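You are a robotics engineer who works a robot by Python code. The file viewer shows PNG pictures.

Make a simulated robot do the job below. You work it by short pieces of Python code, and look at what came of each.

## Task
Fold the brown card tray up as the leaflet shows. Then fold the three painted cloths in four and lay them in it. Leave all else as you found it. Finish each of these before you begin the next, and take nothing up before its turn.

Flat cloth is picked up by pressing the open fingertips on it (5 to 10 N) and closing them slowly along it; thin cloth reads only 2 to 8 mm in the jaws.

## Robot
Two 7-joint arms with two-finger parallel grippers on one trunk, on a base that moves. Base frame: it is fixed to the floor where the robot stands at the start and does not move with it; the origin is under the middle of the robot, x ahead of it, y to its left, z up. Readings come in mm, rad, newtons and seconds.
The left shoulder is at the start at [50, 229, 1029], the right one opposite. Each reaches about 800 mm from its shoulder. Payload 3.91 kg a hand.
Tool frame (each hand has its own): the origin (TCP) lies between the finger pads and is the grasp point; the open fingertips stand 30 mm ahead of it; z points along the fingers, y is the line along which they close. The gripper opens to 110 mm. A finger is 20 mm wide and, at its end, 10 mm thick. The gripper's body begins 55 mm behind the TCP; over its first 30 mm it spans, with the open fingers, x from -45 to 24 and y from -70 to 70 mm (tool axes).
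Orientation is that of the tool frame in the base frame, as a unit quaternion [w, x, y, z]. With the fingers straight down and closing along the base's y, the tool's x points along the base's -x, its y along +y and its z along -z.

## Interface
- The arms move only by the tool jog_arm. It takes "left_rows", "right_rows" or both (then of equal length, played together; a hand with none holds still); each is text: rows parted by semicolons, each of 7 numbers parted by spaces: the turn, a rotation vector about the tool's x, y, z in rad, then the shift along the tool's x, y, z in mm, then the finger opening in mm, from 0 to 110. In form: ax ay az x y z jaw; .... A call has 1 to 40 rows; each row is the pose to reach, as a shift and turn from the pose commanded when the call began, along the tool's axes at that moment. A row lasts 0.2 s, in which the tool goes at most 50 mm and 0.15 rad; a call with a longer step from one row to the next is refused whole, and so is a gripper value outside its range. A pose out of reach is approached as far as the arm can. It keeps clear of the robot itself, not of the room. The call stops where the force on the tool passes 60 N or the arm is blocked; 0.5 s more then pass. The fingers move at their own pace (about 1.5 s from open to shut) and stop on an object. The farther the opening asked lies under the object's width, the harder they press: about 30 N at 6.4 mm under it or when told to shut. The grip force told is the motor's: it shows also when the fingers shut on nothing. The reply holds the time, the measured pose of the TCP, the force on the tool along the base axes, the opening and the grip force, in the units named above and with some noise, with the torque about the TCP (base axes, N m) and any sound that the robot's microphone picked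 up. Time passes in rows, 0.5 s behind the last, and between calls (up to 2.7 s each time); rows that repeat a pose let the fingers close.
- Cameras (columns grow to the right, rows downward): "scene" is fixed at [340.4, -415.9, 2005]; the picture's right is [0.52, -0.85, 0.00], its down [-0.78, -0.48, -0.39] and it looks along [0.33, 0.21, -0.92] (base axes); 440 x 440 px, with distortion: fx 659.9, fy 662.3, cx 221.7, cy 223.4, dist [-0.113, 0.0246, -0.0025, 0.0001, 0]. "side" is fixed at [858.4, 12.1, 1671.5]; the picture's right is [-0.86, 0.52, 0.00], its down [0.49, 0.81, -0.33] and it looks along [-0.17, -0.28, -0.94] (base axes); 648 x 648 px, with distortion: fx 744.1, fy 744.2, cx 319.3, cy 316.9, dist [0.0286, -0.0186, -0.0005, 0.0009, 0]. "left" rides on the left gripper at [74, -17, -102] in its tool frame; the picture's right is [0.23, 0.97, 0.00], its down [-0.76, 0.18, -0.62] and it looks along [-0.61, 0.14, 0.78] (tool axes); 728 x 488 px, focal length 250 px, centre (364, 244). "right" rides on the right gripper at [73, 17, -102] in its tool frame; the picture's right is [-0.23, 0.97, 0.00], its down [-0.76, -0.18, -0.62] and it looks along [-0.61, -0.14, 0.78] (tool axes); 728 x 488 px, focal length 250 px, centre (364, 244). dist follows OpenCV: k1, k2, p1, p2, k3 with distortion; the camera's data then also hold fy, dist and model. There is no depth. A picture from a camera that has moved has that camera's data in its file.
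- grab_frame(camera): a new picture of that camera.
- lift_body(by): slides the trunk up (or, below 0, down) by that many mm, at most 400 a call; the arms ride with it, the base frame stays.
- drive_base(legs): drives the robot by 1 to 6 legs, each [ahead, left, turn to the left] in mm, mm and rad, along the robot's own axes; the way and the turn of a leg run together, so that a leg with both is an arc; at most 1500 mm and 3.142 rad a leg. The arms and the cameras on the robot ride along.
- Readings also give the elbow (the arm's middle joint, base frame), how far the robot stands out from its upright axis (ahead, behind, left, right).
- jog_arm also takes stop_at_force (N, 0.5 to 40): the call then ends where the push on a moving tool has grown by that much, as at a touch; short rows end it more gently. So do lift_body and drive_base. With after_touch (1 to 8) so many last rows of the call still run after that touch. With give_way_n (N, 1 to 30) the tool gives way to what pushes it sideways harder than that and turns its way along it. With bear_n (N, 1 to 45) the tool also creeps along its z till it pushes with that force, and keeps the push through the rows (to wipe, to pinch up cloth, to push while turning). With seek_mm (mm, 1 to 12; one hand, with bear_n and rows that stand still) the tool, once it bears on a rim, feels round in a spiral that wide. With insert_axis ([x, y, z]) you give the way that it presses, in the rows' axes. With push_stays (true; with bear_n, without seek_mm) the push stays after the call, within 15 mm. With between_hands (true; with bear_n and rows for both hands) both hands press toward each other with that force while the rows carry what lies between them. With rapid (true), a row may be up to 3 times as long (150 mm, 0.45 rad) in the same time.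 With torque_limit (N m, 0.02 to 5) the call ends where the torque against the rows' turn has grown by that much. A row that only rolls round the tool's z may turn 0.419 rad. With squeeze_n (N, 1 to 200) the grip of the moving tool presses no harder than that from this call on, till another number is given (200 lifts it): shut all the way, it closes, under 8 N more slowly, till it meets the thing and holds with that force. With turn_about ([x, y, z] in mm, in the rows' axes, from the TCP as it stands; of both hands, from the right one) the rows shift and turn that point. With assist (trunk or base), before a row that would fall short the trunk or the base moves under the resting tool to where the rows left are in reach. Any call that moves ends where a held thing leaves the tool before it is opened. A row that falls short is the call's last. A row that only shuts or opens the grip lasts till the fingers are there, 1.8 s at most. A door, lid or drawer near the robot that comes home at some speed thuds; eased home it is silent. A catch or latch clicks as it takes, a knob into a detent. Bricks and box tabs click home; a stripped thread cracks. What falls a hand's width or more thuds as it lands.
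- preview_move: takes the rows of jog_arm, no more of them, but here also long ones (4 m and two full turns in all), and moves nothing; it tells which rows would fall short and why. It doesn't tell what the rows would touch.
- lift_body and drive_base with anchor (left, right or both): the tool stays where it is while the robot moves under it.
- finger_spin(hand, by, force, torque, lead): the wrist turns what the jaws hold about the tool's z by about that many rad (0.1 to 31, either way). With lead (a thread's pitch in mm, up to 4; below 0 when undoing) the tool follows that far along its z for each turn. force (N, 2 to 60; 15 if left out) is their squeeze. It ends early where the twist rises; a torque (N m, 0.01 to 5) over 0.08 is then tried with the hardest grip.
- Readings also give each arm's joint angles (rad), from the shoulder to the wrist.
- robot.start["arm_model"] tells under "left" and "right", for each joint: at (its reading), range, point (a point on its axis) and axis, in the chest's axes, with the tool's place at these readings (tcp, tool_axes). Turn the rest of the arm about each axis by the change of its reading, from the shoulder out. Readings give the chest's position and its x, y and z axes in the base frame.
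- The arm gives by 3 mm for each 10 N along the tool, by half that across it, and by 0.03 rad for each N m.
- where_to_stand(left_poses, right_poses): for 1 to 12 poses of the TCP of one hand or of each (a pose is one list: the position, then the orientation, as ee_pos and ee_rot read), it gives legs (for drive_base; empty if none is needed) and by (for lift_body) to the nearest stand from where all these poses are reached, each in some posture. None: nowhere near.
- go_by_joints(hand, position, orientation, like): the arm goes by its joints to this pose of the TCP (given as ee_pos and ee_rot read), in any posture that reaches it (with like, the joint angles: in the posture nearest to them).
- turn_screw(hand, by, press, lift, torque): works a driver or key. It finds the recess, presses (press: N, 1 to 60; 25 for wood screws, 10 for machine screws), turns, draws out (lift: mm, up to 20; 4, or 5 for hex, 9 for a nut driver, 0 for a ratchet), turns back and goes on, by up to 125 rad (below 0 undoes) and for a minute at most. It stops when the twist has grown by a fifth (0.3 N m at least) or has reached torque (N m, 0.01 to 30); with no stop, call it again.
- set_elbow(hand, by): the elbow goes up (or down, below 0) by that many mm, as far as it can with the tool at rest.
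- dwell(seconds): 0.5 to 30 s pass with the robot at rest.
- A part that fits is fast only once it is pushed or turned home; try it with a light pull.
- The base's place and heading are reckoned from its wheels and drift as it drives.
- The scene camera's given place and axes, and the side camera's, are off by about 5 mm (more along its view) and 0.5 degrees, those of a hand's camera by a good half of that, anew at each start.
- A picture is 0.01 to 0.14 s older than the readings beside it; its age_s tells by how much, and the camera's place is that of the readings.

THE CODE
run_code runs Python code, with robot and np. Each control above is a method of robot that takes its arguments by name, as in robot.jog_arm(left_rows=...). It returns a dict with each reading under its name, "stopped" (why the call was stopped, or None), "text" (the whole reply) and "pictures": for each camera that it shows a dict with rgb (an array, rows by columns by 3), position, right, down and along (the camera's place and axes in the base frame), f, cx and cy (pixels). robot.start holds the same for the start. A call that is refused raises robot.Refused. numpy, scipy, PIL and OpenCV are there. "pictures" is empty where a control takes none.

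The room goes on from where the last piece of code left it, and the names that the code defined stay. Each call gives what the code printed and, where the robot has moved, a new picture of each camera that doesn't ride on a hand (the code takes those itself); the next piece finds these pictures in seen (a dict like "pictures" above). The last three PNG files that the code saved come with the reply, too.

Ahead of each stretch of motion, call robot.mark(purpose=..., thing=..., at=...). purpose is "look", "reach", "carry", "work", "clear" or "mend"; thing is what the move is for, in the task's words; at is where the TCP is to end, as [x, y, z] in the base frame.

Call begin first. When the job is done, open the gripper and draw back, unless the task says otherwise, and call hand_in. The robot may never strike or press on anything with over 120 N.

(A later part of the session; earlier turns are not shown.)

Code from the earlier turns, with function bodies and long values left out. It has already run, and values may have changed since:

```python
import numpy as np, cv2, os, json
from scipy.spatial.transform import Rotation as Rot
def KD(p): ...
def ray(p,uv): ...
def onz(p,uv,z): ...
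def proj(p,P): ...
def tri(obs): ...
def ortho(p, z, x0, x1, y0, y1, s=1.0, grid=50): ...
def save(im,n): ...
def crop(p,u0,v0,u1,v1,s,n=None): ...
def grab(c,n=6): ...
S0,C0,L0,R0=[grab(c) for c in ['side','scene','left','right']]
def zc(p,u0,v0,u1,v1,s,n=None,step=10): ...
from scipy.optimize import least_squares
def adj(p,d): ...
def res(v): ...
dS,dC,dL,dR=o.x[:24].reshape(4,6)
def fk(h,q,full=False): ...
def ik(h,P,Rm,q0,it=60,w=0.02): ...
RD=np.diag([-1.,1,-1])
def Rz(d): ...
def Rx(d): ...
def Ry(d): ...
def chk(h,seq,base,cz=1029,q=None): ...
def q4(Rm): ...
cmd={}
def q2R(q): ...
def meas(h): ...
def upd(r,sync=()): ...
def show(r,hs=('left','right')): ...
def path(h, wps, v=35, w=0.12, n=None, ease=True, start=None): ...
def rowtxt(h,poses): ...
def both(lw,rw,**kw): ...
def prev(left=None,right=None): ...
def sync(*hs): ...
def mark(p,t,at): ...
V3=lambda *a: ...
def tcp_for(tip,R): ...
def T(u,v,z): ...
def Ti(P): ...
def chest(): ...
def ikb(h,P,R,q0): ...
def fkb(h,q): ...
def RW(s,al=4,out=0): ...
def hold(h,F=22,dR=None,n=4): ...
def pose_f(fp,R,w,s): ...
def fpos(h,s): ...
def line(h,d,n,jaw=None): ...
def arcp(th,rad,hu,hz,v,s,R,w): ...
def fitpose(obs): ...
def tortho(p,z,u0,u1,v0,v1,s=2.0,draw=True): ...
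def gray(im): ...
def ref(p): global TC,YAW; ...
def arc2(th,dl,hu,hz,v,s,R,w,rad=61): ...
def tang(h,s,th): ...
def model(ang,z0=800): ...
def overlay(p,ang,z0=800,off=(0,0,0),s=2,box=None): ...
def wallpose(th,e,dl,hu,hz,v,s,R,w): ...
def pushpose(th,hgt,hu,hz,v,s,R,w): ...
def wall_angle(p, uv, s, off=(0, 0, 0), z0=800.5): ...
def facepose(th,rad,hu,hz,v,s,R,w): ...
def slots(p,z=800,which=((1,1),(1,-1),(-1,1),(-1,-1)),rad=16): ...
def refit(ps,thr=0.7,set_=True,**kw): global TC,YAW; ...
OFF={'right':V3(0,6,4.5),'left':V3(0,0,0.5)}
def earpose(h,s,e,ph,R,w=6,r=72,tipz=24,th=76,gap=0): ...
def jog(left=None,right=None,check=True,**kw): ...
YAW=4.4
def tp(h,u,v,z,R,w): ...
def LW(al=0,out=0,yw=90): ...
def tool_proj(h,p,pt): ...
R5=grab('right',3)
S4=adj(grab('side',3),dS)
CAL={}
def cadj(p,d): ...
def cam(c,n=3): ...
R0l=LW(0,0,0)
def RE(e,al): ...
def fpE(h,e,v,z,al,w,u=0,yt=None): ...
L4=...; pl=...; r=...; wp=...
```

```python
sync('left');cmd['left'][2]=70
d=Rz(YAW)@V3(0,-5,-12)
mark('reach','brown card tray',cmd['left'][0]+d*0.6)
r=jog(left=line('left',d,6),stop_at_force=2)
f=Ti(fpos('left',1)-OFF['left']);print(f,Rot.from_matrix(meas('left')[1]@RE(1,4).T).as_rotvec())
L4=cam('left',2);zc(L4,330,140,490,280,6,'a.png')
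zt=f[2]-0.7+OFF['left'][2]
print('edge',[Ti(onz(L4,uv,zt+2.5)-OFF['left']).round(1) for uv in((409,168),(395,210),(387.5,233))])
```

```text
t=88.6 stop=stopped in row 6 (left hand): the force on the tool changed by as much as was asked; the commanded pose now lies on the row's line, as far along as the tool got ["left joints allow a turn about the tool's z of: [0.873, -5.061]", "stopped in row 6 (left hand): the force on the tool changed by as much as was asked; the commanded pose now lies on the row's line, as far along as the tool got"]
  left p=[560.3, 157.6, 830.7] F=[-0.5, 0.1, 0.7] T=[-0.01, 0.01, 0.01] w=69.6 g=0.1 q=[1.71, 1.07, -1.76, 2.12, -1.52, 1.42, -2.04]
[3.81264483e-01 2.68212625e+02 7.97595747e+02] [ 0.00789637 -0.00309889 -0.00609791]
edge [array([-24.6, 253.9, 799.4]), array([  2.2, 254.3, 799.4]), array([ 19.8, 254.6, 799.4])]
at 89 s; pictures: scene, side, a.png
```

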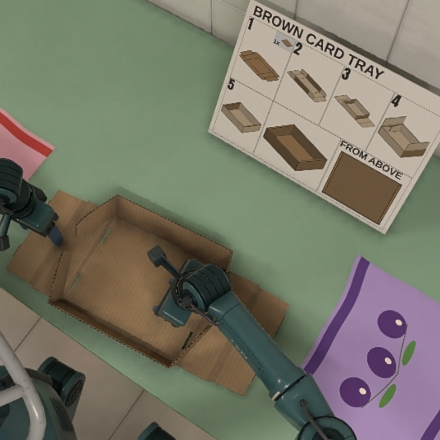

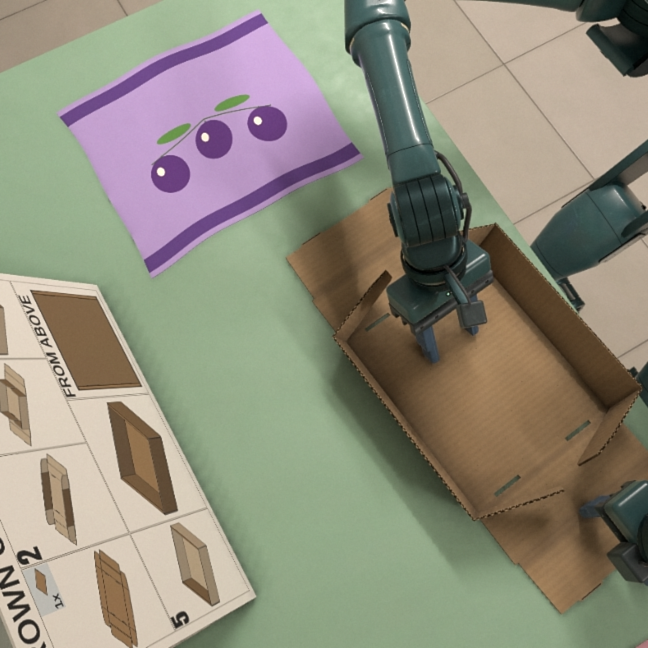

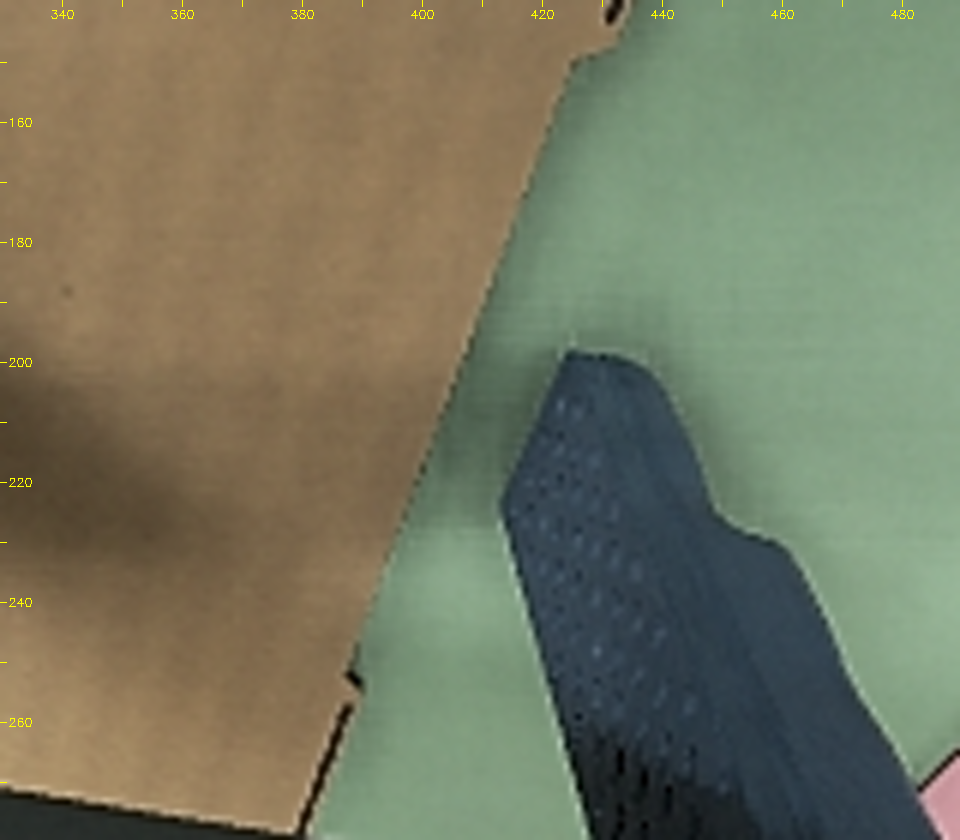

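```python
ve=np.mean([Ti(onz(L4,uv,zt+2.5)-OFF['left'])[1] for uv in((417,173),(403,210),(395,232))]);print('edge',ve)
z0=f[2]-800
pl=[fpE('left',1,vv,z0-1.3,4.3,70) for vv in (264,259,ve-2.5,ve-3.8)]
mark('work','brown card tray',pl[-1][0])
r=jog(left=pl);f1=Ti(fpos('left',1)-OFF['left']);print(f1)
Fv=(Rz(-YAW)@np.array(r['left_ft_force']))[1]
if Fv>5:
    Rr=120
    pl=[fpE('left',1,ve-3.8-(Rr-np.sqrt(Rr*Rr-h_*h_)),z0+h_,4.3,70) for h_ in (4,11,19,27,33)]
    mark('work','brown card tray',pl[-1][0])
    r=jog(left=pl);f1=Ti(fpos('left',1)-OFF['left']);print(f1)
L4=cam('left',2);save(overlay(L4,{'B':74,'F':76,'FL':73,'BL':73,'L1':14},799.4,off=OFF['left']),'b.png')
```

```text
edge 258.9903254197755
  ! left off by [0.4 3.  1.4]
t=89.7 stop=None ["left joints allow a turn about the tool's z of: [0.873, -4.887]"]
  left p=[561.7, 147.8, 831.2] F=[-0.3, 6.8, 3.6] T=[0.33, 0.02, 0.01] w=70.7 g=3.4 q=[1.7, 1.04, -1.75, 2.11, -1.52, 1.42, -2.01]
[6.47832711e-01 2.58627010e+02 7.97798105e+02]
t=91.1 stop=None ["left joints allow a turn about the tool's z of: [0.873, -5.061]"]
  left p=[562.1, 142.9, 864.2] F=[0.2, 6.2, 0.4] T=[0.17, -0.01, -0.02] w=70.6 g=2.8 q=[1.76, 1.03, -1.7, 2.11, -1.44, 1.48, -2.0]
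[7.17158163e-01 2.53531153e+02 8.30669609e+02]
at 91 s; pictures: scene, side, b.png
```

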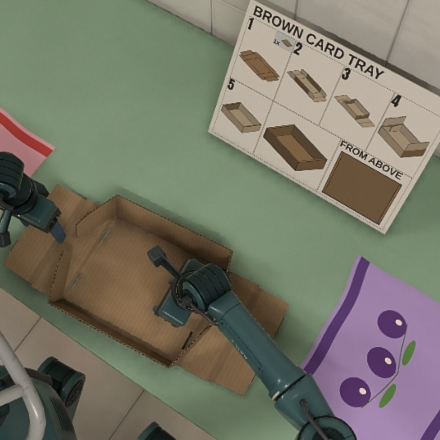

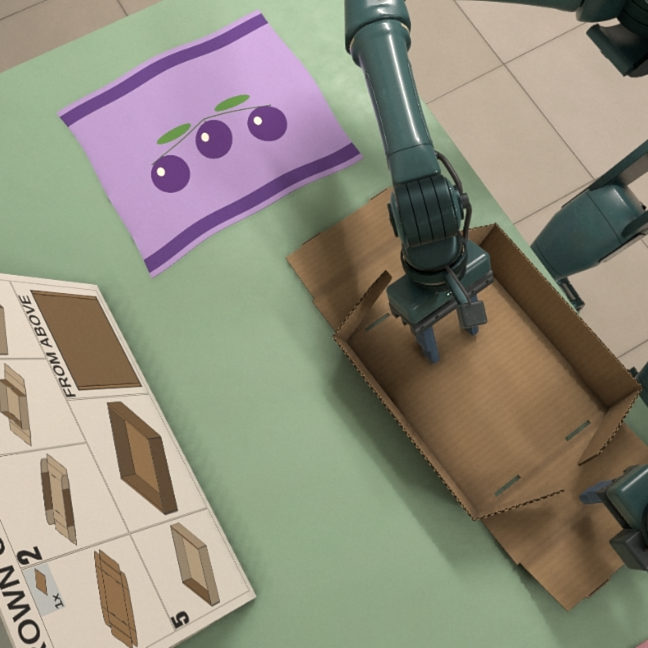

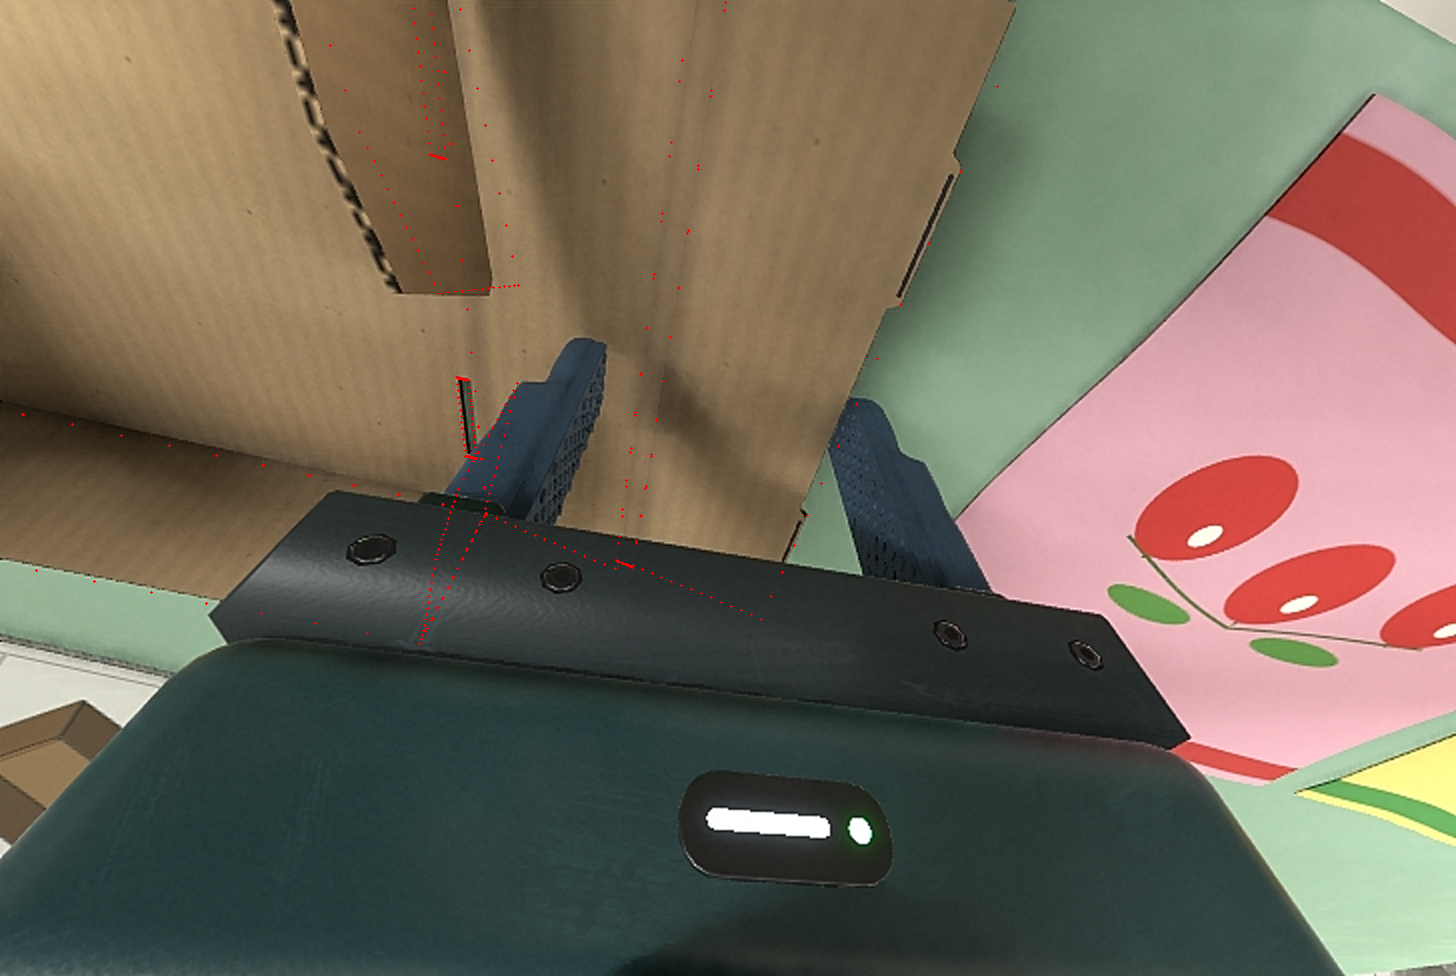

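```python
def bpE(h,e,v,z,al,w,u=0): return fpE(h,e,v,z,al,w,u,yt=-e*(w/2+10))   # by the inner finger's back corner
pl=[fpE('left',1,ve-4.2-(Rr-np.sqrt(Rr*Rr-h_*h_)),z0+h_,4.3,70) for h_ in (41,49)]
pl+=path('left',[fpE('left',1,262,50,6,64),bpE('left',1,235,54,11,36),bpE('left',1,272,42,15,10)],start=pl[-1],v=24)
mark('work','brown card tray',pl[-1][0])
r=jog(left=pl)
L4=cam('left',2);save(overlay(L4,{'B':74,'F':76,'FL':73,'BL':73,'L1':10},799.4,off=OFF['left']),'a.png')
S4=cam('side');C4=cam('scene')
save(overlay(S4,{'B':74,'F':76,'FL':73,'BL':73,'L1':10,'FR':73,'BR':73},800,s=4,box=(420,380,648,648)),'b.png')
save(overlay(C4,{'B':74,'F':76,'FL':73,'BL':73,'L1':10,'FR':73,'BR':73},800,s=6,box=(0,160,160,330)),'c.png')
```

```text
t=93.1 stop=None ["left joints allow a turn about the tool's z of: [0.524, -5.236]"]
  left p=[555.1, 216.5, 867.8] F=[0.1, 0.4, -0.2] T=[-0.06, 0.02, -0.01] w=10.1 g=0.0 q=[1.7, 1.35, -1.64, 2.07, -1.33, 1.42, -2.35]
at 93 s; pictures: scene, side, a.png, b.png, c.png
```

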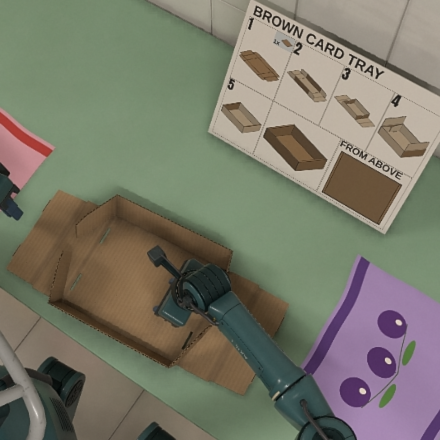

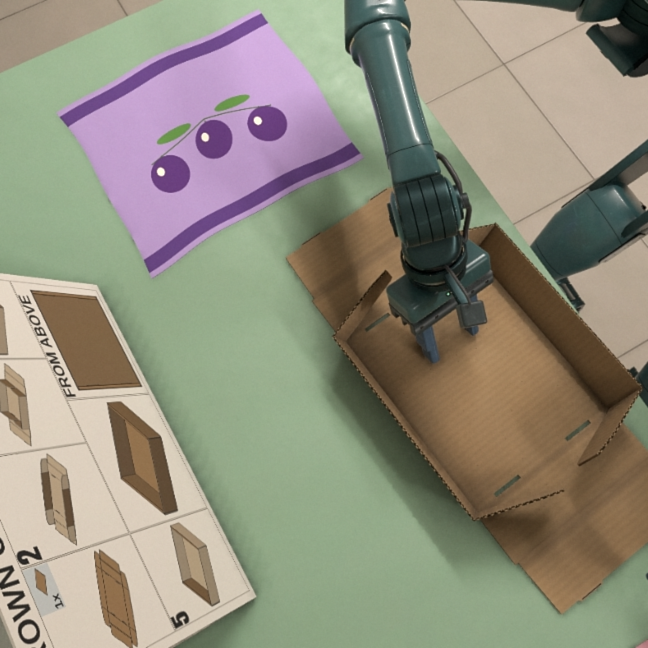

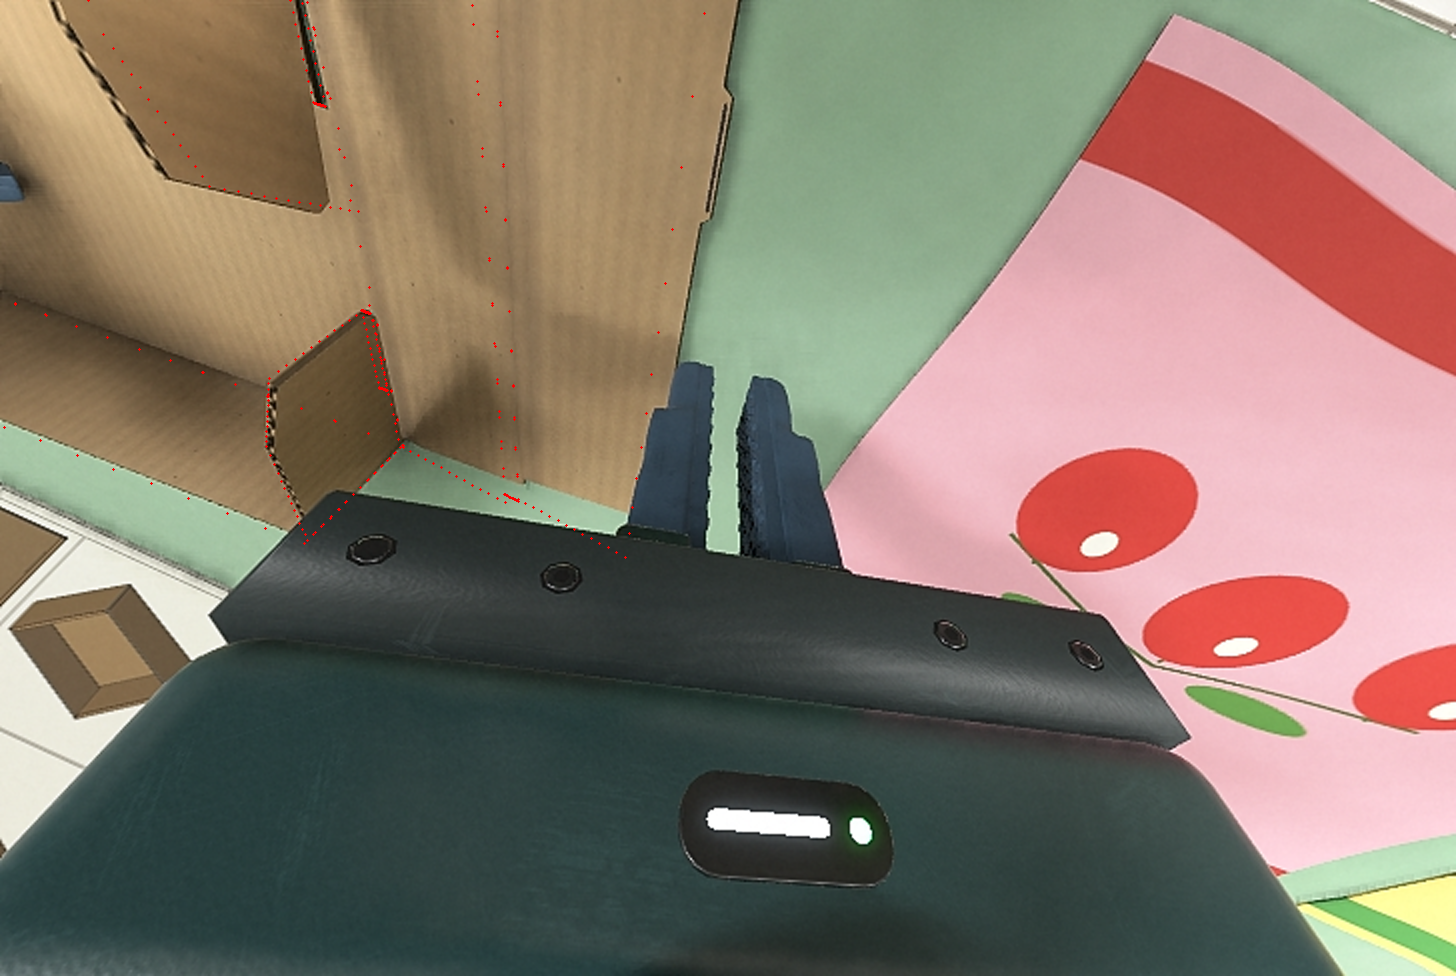

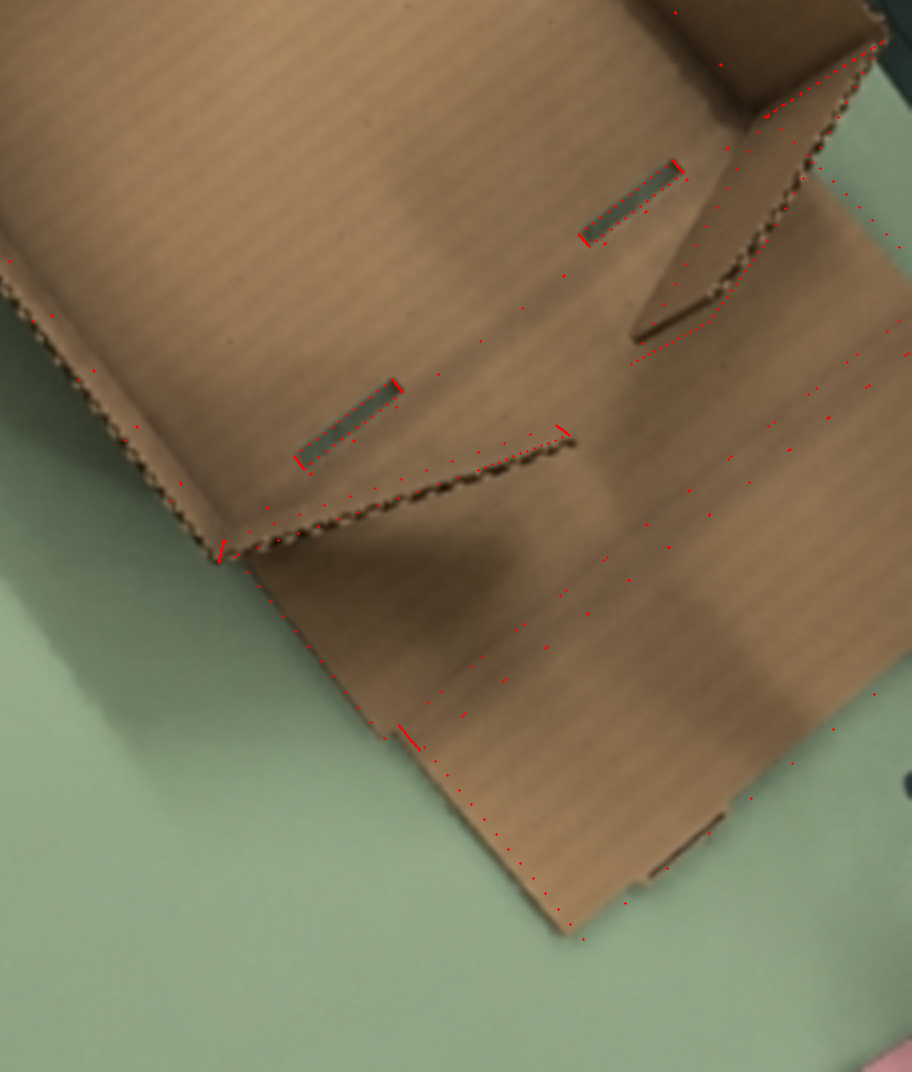

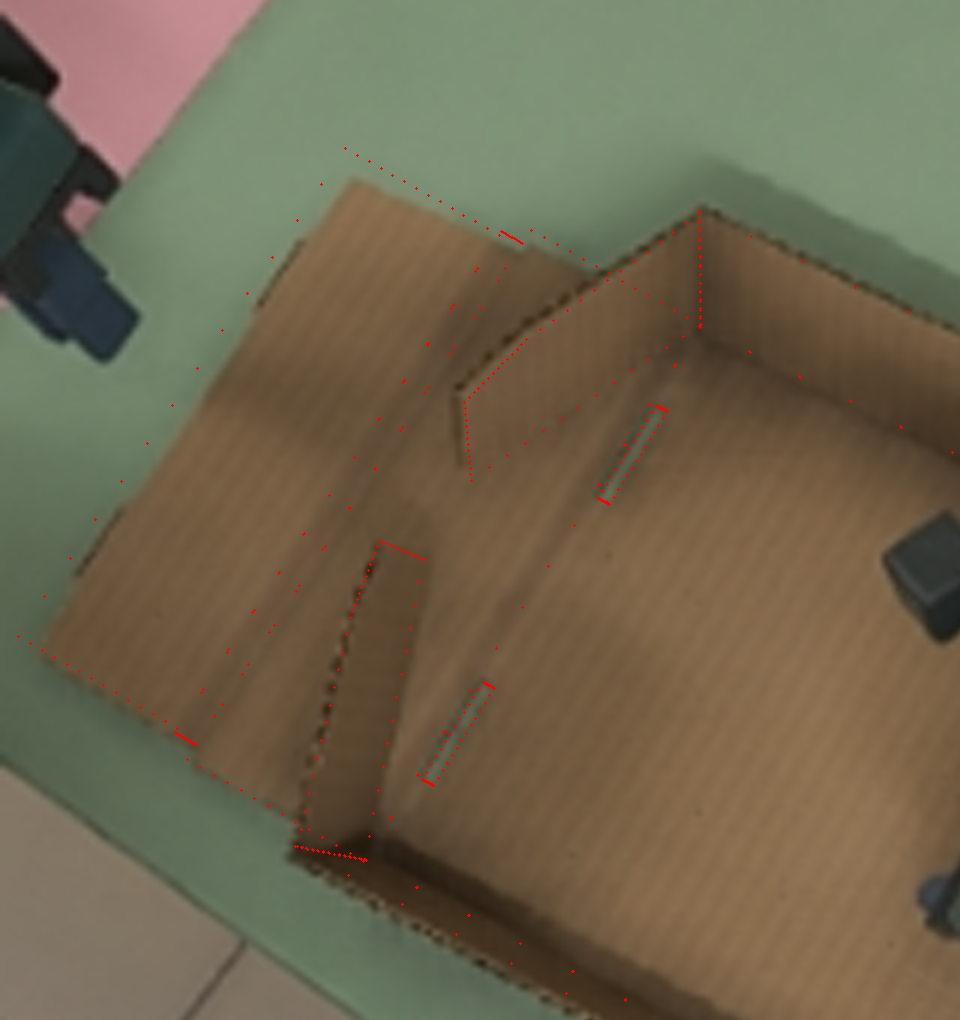

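```python
S4=cam('side',2);refit([S4],which=((1,1),(-1,1),(1,-1)),set_=False)
sync('left');cmd['left'][2]=10
al=4.8;w=62
pl=path('left',[fpE('left',1,284,28,10,32),fpE('left',1,272,6,al,w)],v=25)+[fpE('left',1,269,z0-0.5,al,w),fpE('left',1,264,z0-1.3,al,w)]
pl+=[fpE('left',1,vv,z0-1.3,al,w) for vv in (259,ve-2.5,ve-4)]
mark('mend','brown card tray',pl[-1][0])
r=jog(left=pl);f1=Ti(fpos('left',1)-OFF['left']);print(f1)
Fv=(Rz(-YAW)@np.array(r['left_ft_force']))[1]
if Fv>5 and abs(f1[1]-258.6)<1.5:
    hv=f1[1]-132.9;hzz=z0+0.8
    pl=[fpE('left',1,hv+rad*np.cos(np.radians(th)),hzz+rad*np.sin(np.radians(th))-0.8*np.cos(np.radians(th)),al,w) for th,rad in ((1.5,129.2),(6,129),(13,128.5),(21,128),(29,127.8),(37,127.6),(45,127.4),(53,127.2),(60,127))]
    mark('work','brown card tray',pl[-1][0])
    r=jog(left=pl);f1=Ti(fpos('left',1)-OFF['left']);print(f1,np.hypot(f1[1]-hv,f1[2]-800-hzz))
L4=cam('left',2);save(overlay(L4,{'B':74,'F':76,'FL':73,'BL':73,'L1':50,'L2':10,'L3':10},799.4,off=OFF['left']),'a.png')
```

```text
(54.3, 122.4) [626.3  43.3] 0.88
   (-54.3, 122.4) [518.1  34.6] 0.88
   (54.3, -122.4) [ 645.9 -200.4] 0.86
pose [582. -83.] 4.61 scale 0.999 err 0.2
t=95.4 stop=None ["left joints allow a turn about the tool's z of: [0.873, -4.887]"]
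  left p=[561.3, 151.3, 831.0] F=[-0.2, 6.6, 3.8] T=[0.36, 0.02, -0.06] w=63.6 g=3.6 q=[1.7, 1.06, -1.75, 2.11, -1.52, 1.42, -2.02]
[2.91294247e-01 2.58675258e+02 7.97911224e+02]
t=97.7 stop=None ["left joints allow a turn about the tool's z of: [1.047, -5.236]"]
  left p=[567.2, 83.5, 941.6] F=[-0.1, 0.4, 0.1] T=[-0.06, 0.0, -0.01] w=62.5 g=0.0 q=[1.9, 0.83, -1.61, 2.01, -1.26, 1.58, -1.87]
[7.82240183e-01 1.89616013e+02 9.08139713e+02] 126.96212067535579
at 98 s; pictures: scene, side, a.png
```

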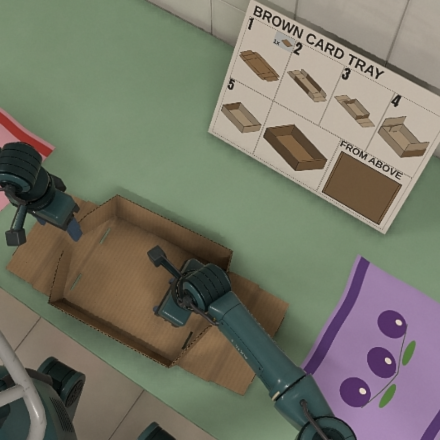

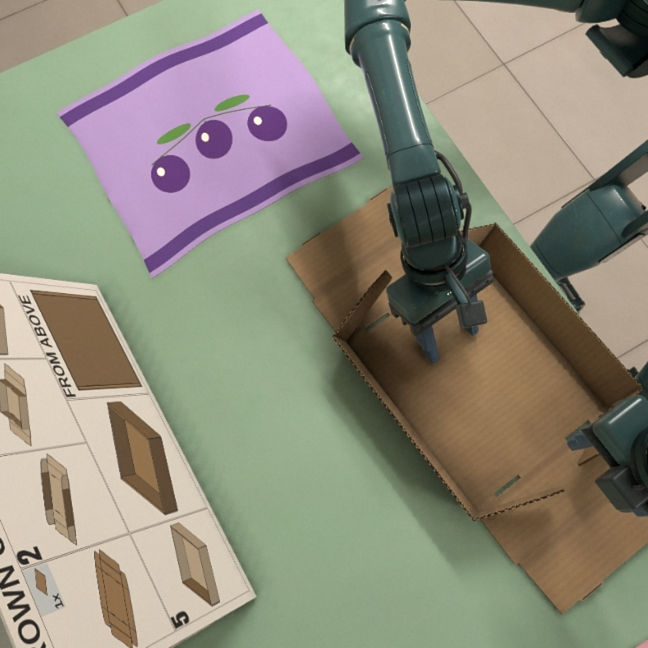

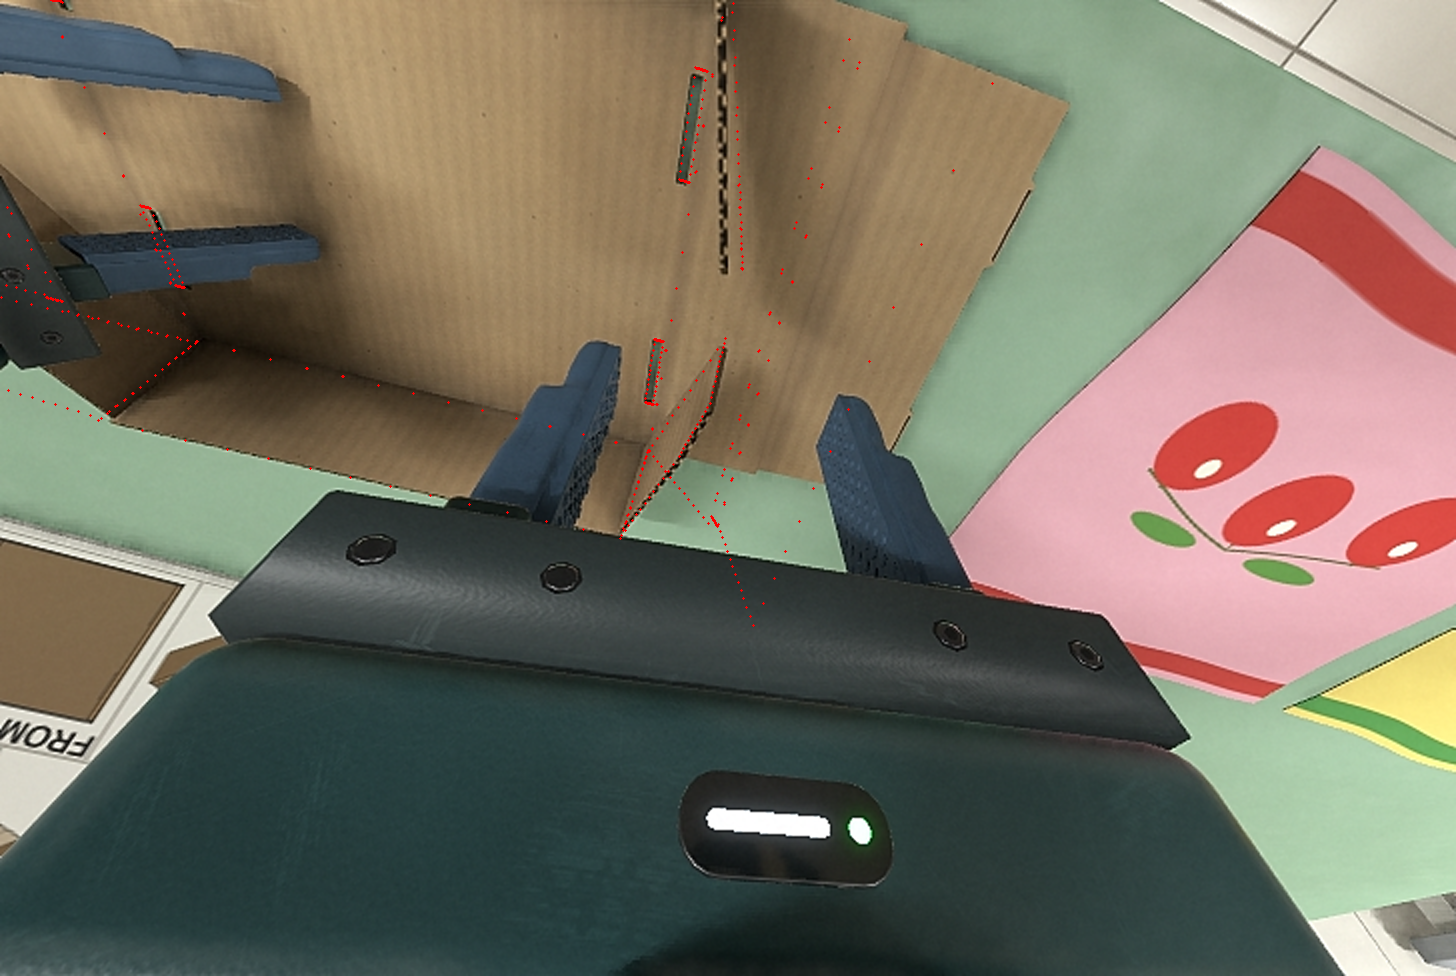

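```python
def RH(h,e,rho,al,yw): return Rz(YAW)@Rx(-e*al)@Ry(rho)@Rz(yw)@RD
def ptpose(h,pt,u,v,z,R,w): return (T(u,v,800+z)+OFF[h]-R@np.array(pt,float),R,w)
def ptmeas(h,pt):
    p,R=meas(h);return Ti(p+R@np.array(pt,float)-OFF[h])-[0,0,800]
sync('left');cmd['left'][2]=62
w=44;pA=(10,w/2+5,30);pB=(10,-(w/2+5),30)
Ra=RH('left',1,-1,0,93.5)
pl=path('left',[ptpose('left',pA,-27,262,45,RH('left',1,-1,0,80),w),ptpose('left',pA,-27,269,4,Ra,w)],v=30,w=0.145)
mark('mend','brown card tray',pl[-1][0])
r=jog(left=pl);sync('left')
r=jog(left=line('left',Rz(YAW)@V3(0,-3,-11),6),stop_at_force=2)
print(ptmeas('left',pA),ptmeas('left',pB),Rot.from_matrix(meas('left')[1]@Ra.T).as_rotvec())
L4=cam('left',3);zc(L4,250,110,480,280,5,'a.png')
```

```text
t=100.8 stop=None ["left joints allow a turn about the tool's z of: [2.443, -3.491]"]
  left p=[555.3, 202.9, 834.6] F=[-0.6, 0.1, 0.3] T=[-0.02, -0.07, 0.0] w=43.4 g=0.0 q=[1.8, 1.18, -1.85, 2.13, -1.55, 1.46, -0.49]
t=102.4 stop=stopped in row 5 (left hand): the force on the tool changed by as much as was asked; the commanded pose now lies on the row's line, as far along as the tool got ["left joints allow a turn about the tool's z of: [2.443, -3.491]", "stopped in row 5 (left hand): the force on the tool changed by as much as was asked; the commanded pose now lies on the row's line, as far along as the tool got"]
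  left p=[555.6, 201.2, 828.7] F=[-0.8, 0.9, 1.2] T=[0.02, 0.03, -0.03] w=43.6 g=0.5 q=[1.78, 1.17, -1.85, 2.13, -1.56, 1.45, -0.49]
[-26.99965048 267.73927927  -2.77442861] [ 26.90476679 270.81481915  -1.84984559] [ 0.00265529  0.00067323 -0.00405512]
at 102 s; pictures: scene, side, a.png
```

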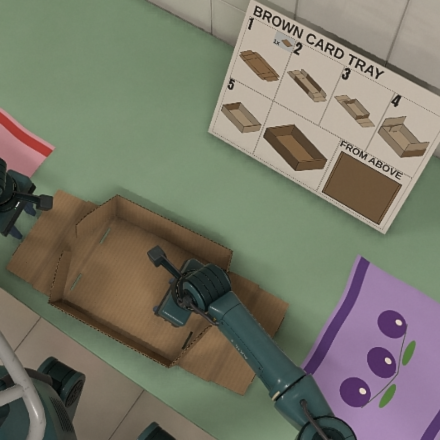

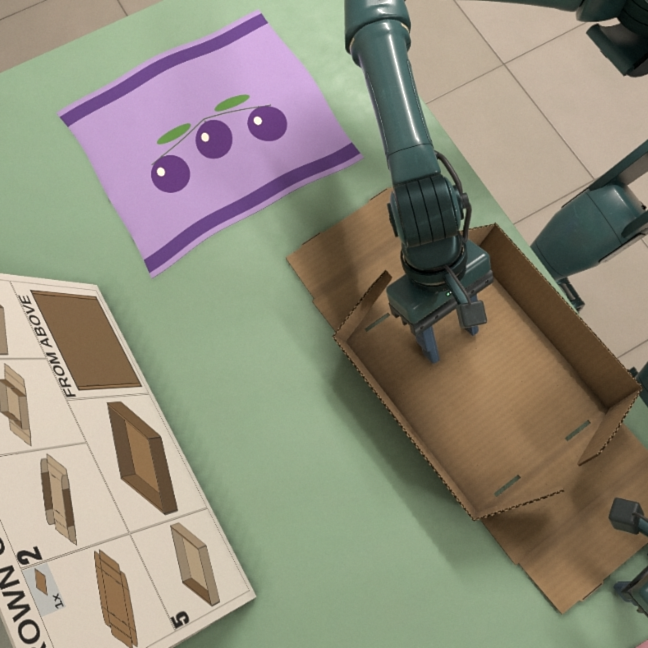

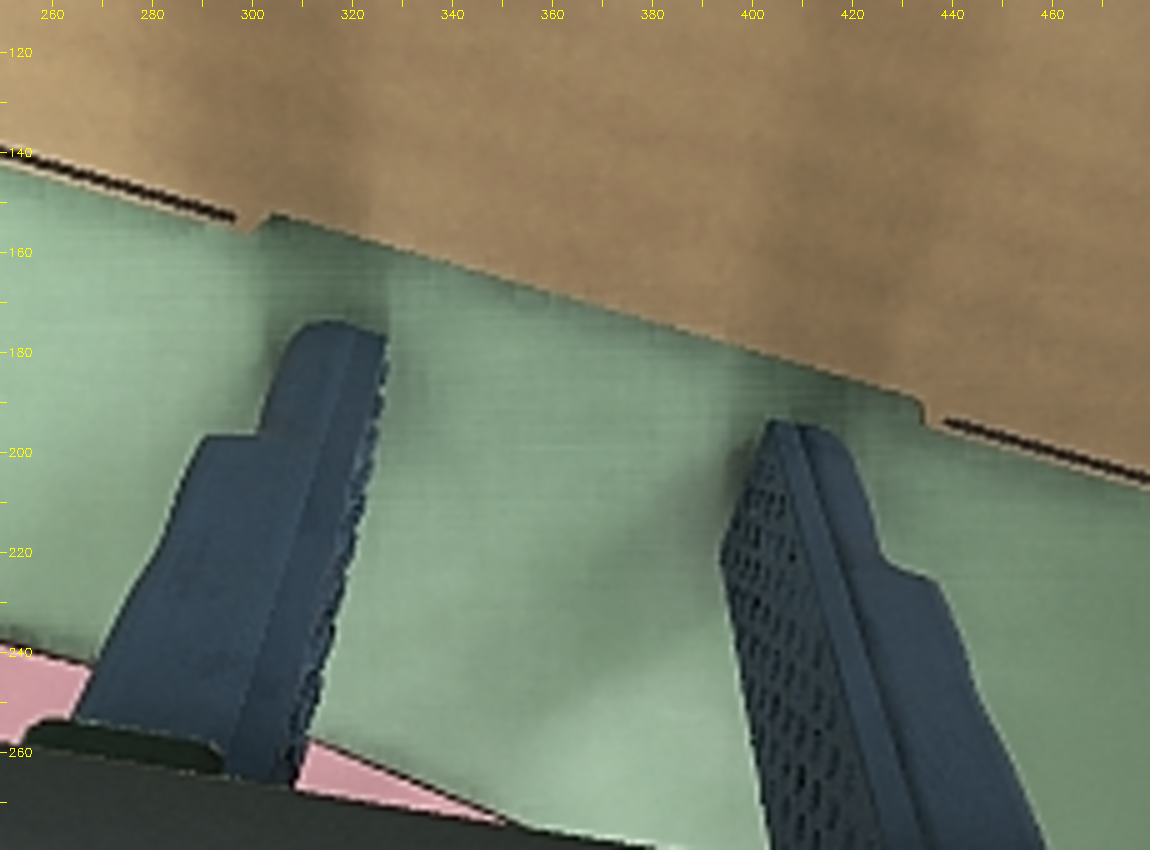

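```python
a0=ptmeas('left',pA);z0=a0[2]
E=[Ti(onz(L4,uv,800+z0+2.5+OFF['left'][2])-OFF['left']).round(1) for uv in((304,152.3),(360,168.5),(432,189))];print(E)
ve=E[1][1];uc=(E[0][0]+E[2][0])/2;uA=uc-27-0.5
pl=[ptpose('left',pA,uA,vv,z0-1.2,Ra,w) for vv in (ve+5,ve,ve-2.5,ve-4.2)]
mark('work','brown card tray',pl[-1][0])
r=jog(left=pl);a1=ptmeas('left',pA);print(a1,ptmeas('left',pB))
Fv=(Rz(-YAW)@np.array(r['left_ft_force']))[1]
if Fv>5:
    pl=[ptpose('left',pA,uA,ve-4.2-h_*h_/240,z0+h_,RH('left',1,rho,0,93.5),w) for h_,rho in ((3,0.5),(8,5),(13,10),(17,14.5))]
    mark('work','brown card tray',pl[-1][0])
    r=jog(left=pl);print(ptmeas('left',pA),ptmeas('left',pB))
L4=cam('left',3);zc(L4,250,110,480,280,5,'a.png')
```

```text
[array([ 37.5, 260.7, 799.7]), array([  7.5, 260.7, 799.7]), array([-34.5, 260.5, 799.7])]
t=103.4 stop=None ["left joints allow a turn about the tool's z of: [2.443, -3.316]"]
  left p=[557.3, 192.1, 828.4] F=[-1.4, 7.2, 4.2] T=[0.18, 0.14, -0.2] w=43.4 g=0.0 q=[1.78, 1.13, -1.85, 2.12, -1.55, 1.45, -0.46]
[-26.21750895 258.41789251  -2.87492588] [ 27.68320413 261.64638311  -2.33642974]
t=104.9 stop=None ["left joints allow a turn about the tool's z of: [2.443, -3.665]"]
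  left p=[564.2, 191.0, 837.4] F=[-0.9, 5.5, 0.5] T=[0.12, 0.01, -0.18] w=43.4 g=0.2 q=[1.75, 1.02, -1.83, 1.89, -1.3, 1.61, -0.59]
[-26.56326905 256.81008725  14.15587021] [ 25.54069221 259.96018763   0.32640568]
at 105 s; pictures: scene, side, a.png
```

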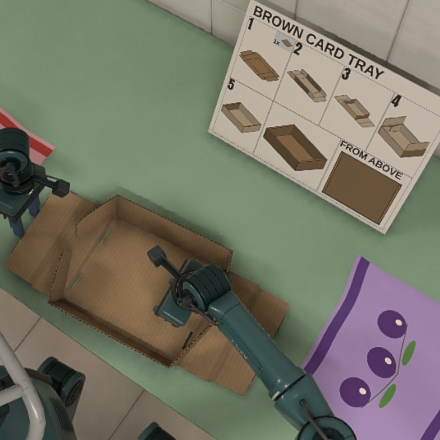

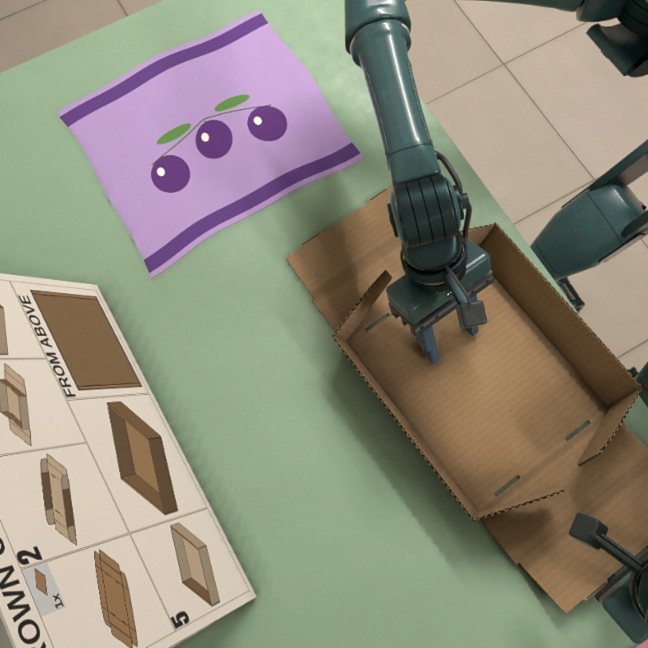

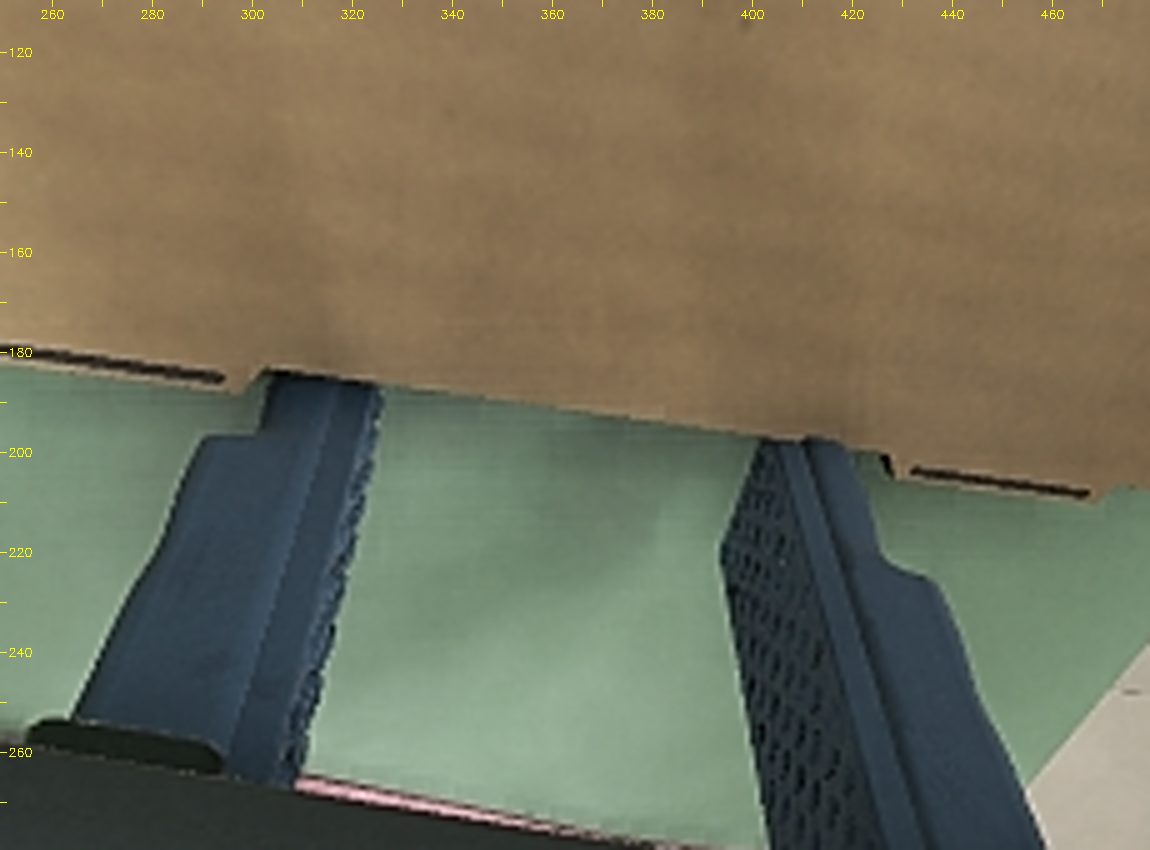

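```python
def leadpose(h,e,u,v,z,R,w,n):
    # put the inner finger's tip corner that leads along n (tray v,z) at (v,z); u is the finger's middle
    Rt=Rz(-YAW)@R;n=V3(0,e*n[0],n[1])
    cs=[V3(x,-e*(w/2+y),30) for x in(10,-10) for y in(0,10)]
    c=max(cs,key=lambda c:(Rt@c)@n);m=V3(0,-e*(w/2+5),30)
    return ptpose(h,c,u+(Rt@(c-m))[0],e*v,z,R,w)
def edgepose(h,e,hv,hz_,th,rad,eng,rho,al,yw,w,u):
    R=RH(h,e,rho,al,yw);t=np.radians(th);zt_=Rz(-YAW)@R[:,2];a=np.radians(al)
    return leadpose(h,e,u,hv+rad*np.cos(t)+eng*e*zt_[1],hz_+rad*np.sin(t)+eng*zt_[2],R,w,(-np.cos(a),np.sin(a)))
hv,hz_=125.7,-2.6
tb=[(7.3,128.8,14,14.5,1,88,25.5),(8.5,128.5,14,13,7,84,25.5),(12,128.5,14,10,13,80,25.5),(18,128.7,14,7,19,75,25),(25,129,14,3,24,70,24),(32,129,14,0,26,63,23),(39,129,14,0,26,55,22),(46,129,14,0,26,47,21),(53,128.5,14,0,26,39,20),(60,128,14,0,26,31,19)]
pl=[edgepose('left',1,hv,hz_,th,rad,eng,rho,al,yw,w,u) for th,rad,eng,rho,al,yw,u in tb]
pv=cmd['left']
for p in pl:
    print(Ti(p[0]+p[1]@V3(*pB)-OFF['left']).round(1),Ti(p[0]+p[1]@V3(*pA)-OFF['left']).round(1),round(np.linalg.norm(Rot.from_matrix(pv[1].T@p[1]).as_rotvec()),3));pv=p
mark('work','brown card tray',pl[-1][0])
r=jog(left=pl);print(ptmeas('left',pB))
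L4=cam('left',2);save(overlay(L4,{'B':74,'F':76,'FL':80,'BL':80,'L1':52,'L2':8,'L3':8},799.4,off=OFF['left']),'a.png')
```

```text
[ 25.2 253.4 801.5] [-27.1 255.5 814.9] 0.102
[ 24.5 251.8 803.9] [-27.8 258.9 815.2] 0.141
[ 23.8 249.3 811.3] [-28.6 260.5 818.2] 0.147
[ 22.4 245.  824.2] [-29.3 260.3 825.6] 0.155
[ 20.6 238.6 838.7] [-30.1 256.5 833.6] 0.146
[ 18.5 231.  852.2] [-29.7 253.  841.4] 0.138
[ 16.3 222.4 864.7] [-28.  250.2 851.2] 0.14
[ 14.2 212.2 876.1] [-25.3 245.3 860. ] 0.14
[ 12.2 200.4 885.7] [-21.8 238.1 867.3] 0.14
[ 10.4 187.4 893.8] [-17.4 229.  873.5] 0.14
Traceback (most recent call last):
  File "code52", line 18, in <module>
    r=jog(left=pl);print(ptmeas('left',pB))
  File "code38", line 10, in jog
    r=_jog(left,right,**kw)
  File "code8", line 47, in jog
    r=robot.jog_arm(**{h+'_rows':rowtxt(h,x) for h,x in d.items()},**kw)
Refused: row 4 steps farther than a row can; nothing moved
at 105 s; pictures: scene, side
```

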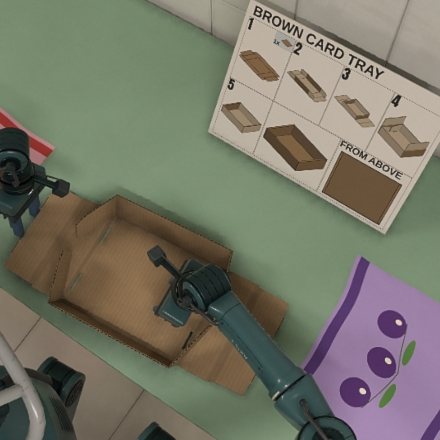

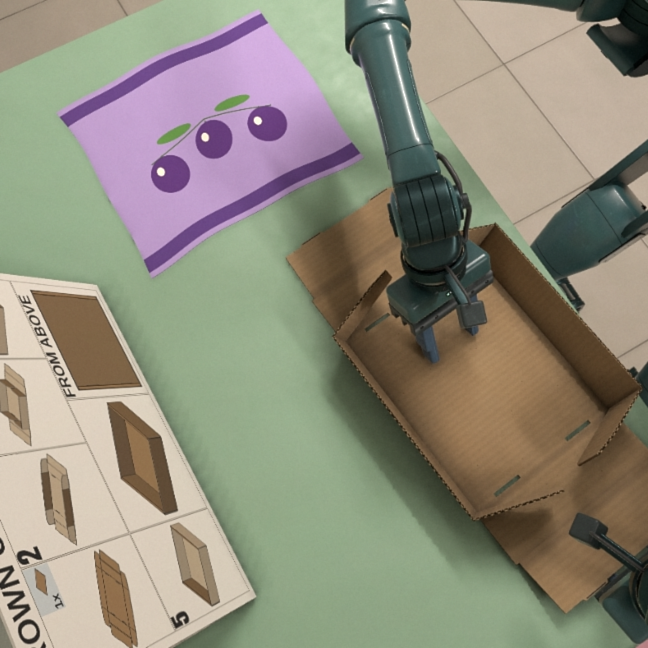

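```python
tb=[(7.3,128.8,14,14.5,1,88,25.5),(8.5,128.5,14,13,6.5,84,25.5),(12,128.5,14,10.5,12.5,80,25.5),(18,128.7,14,7.5,18,75.5,25),(25,129,14,4,23,70.5,24),(32,129,14,1,26,63.5,23),(39,129,14,0,26,55.5,22),(46,129,14,0,26,47.5,21),(53,128.5,14,0,26,39.5,20),(60,128,14,0,26,31.5,19)]
pl=[edgepose('left',1,hv,hz_,th,rad,eng,rho,al,yw,w,u) for th,rad,eng,rho,al,yw,u in tb]
mark('work','brown card tray',pl[-1][0])
r=jog(left=pl);print(ptmeas('left',pB))
L4=cam('left',2);save(overlay(L4,{'B':74,'F':76,'FL':80,'BL':80,'L1':52,'L2':8,'L3':8},799.4,off=OFF['left']),'a.png')
```

```text
t=107.2 stop=None ["left joints allow a turn about the tool's z of: [1.222, -4.712]"]
  left p=[566.6, 148.7, 909.7] F=[0.6, 1.9, -0.8] T=[-0.01, 0.02, 0.03] w=43.3 g=0.0 q=[1.76, 1.23, -1.61, 2.06, -1.17, 1.31, -1.71]
[ 11.09964691 187.43593569  94.06210177]
at 107 s; pictures: scene, side, a.png
```

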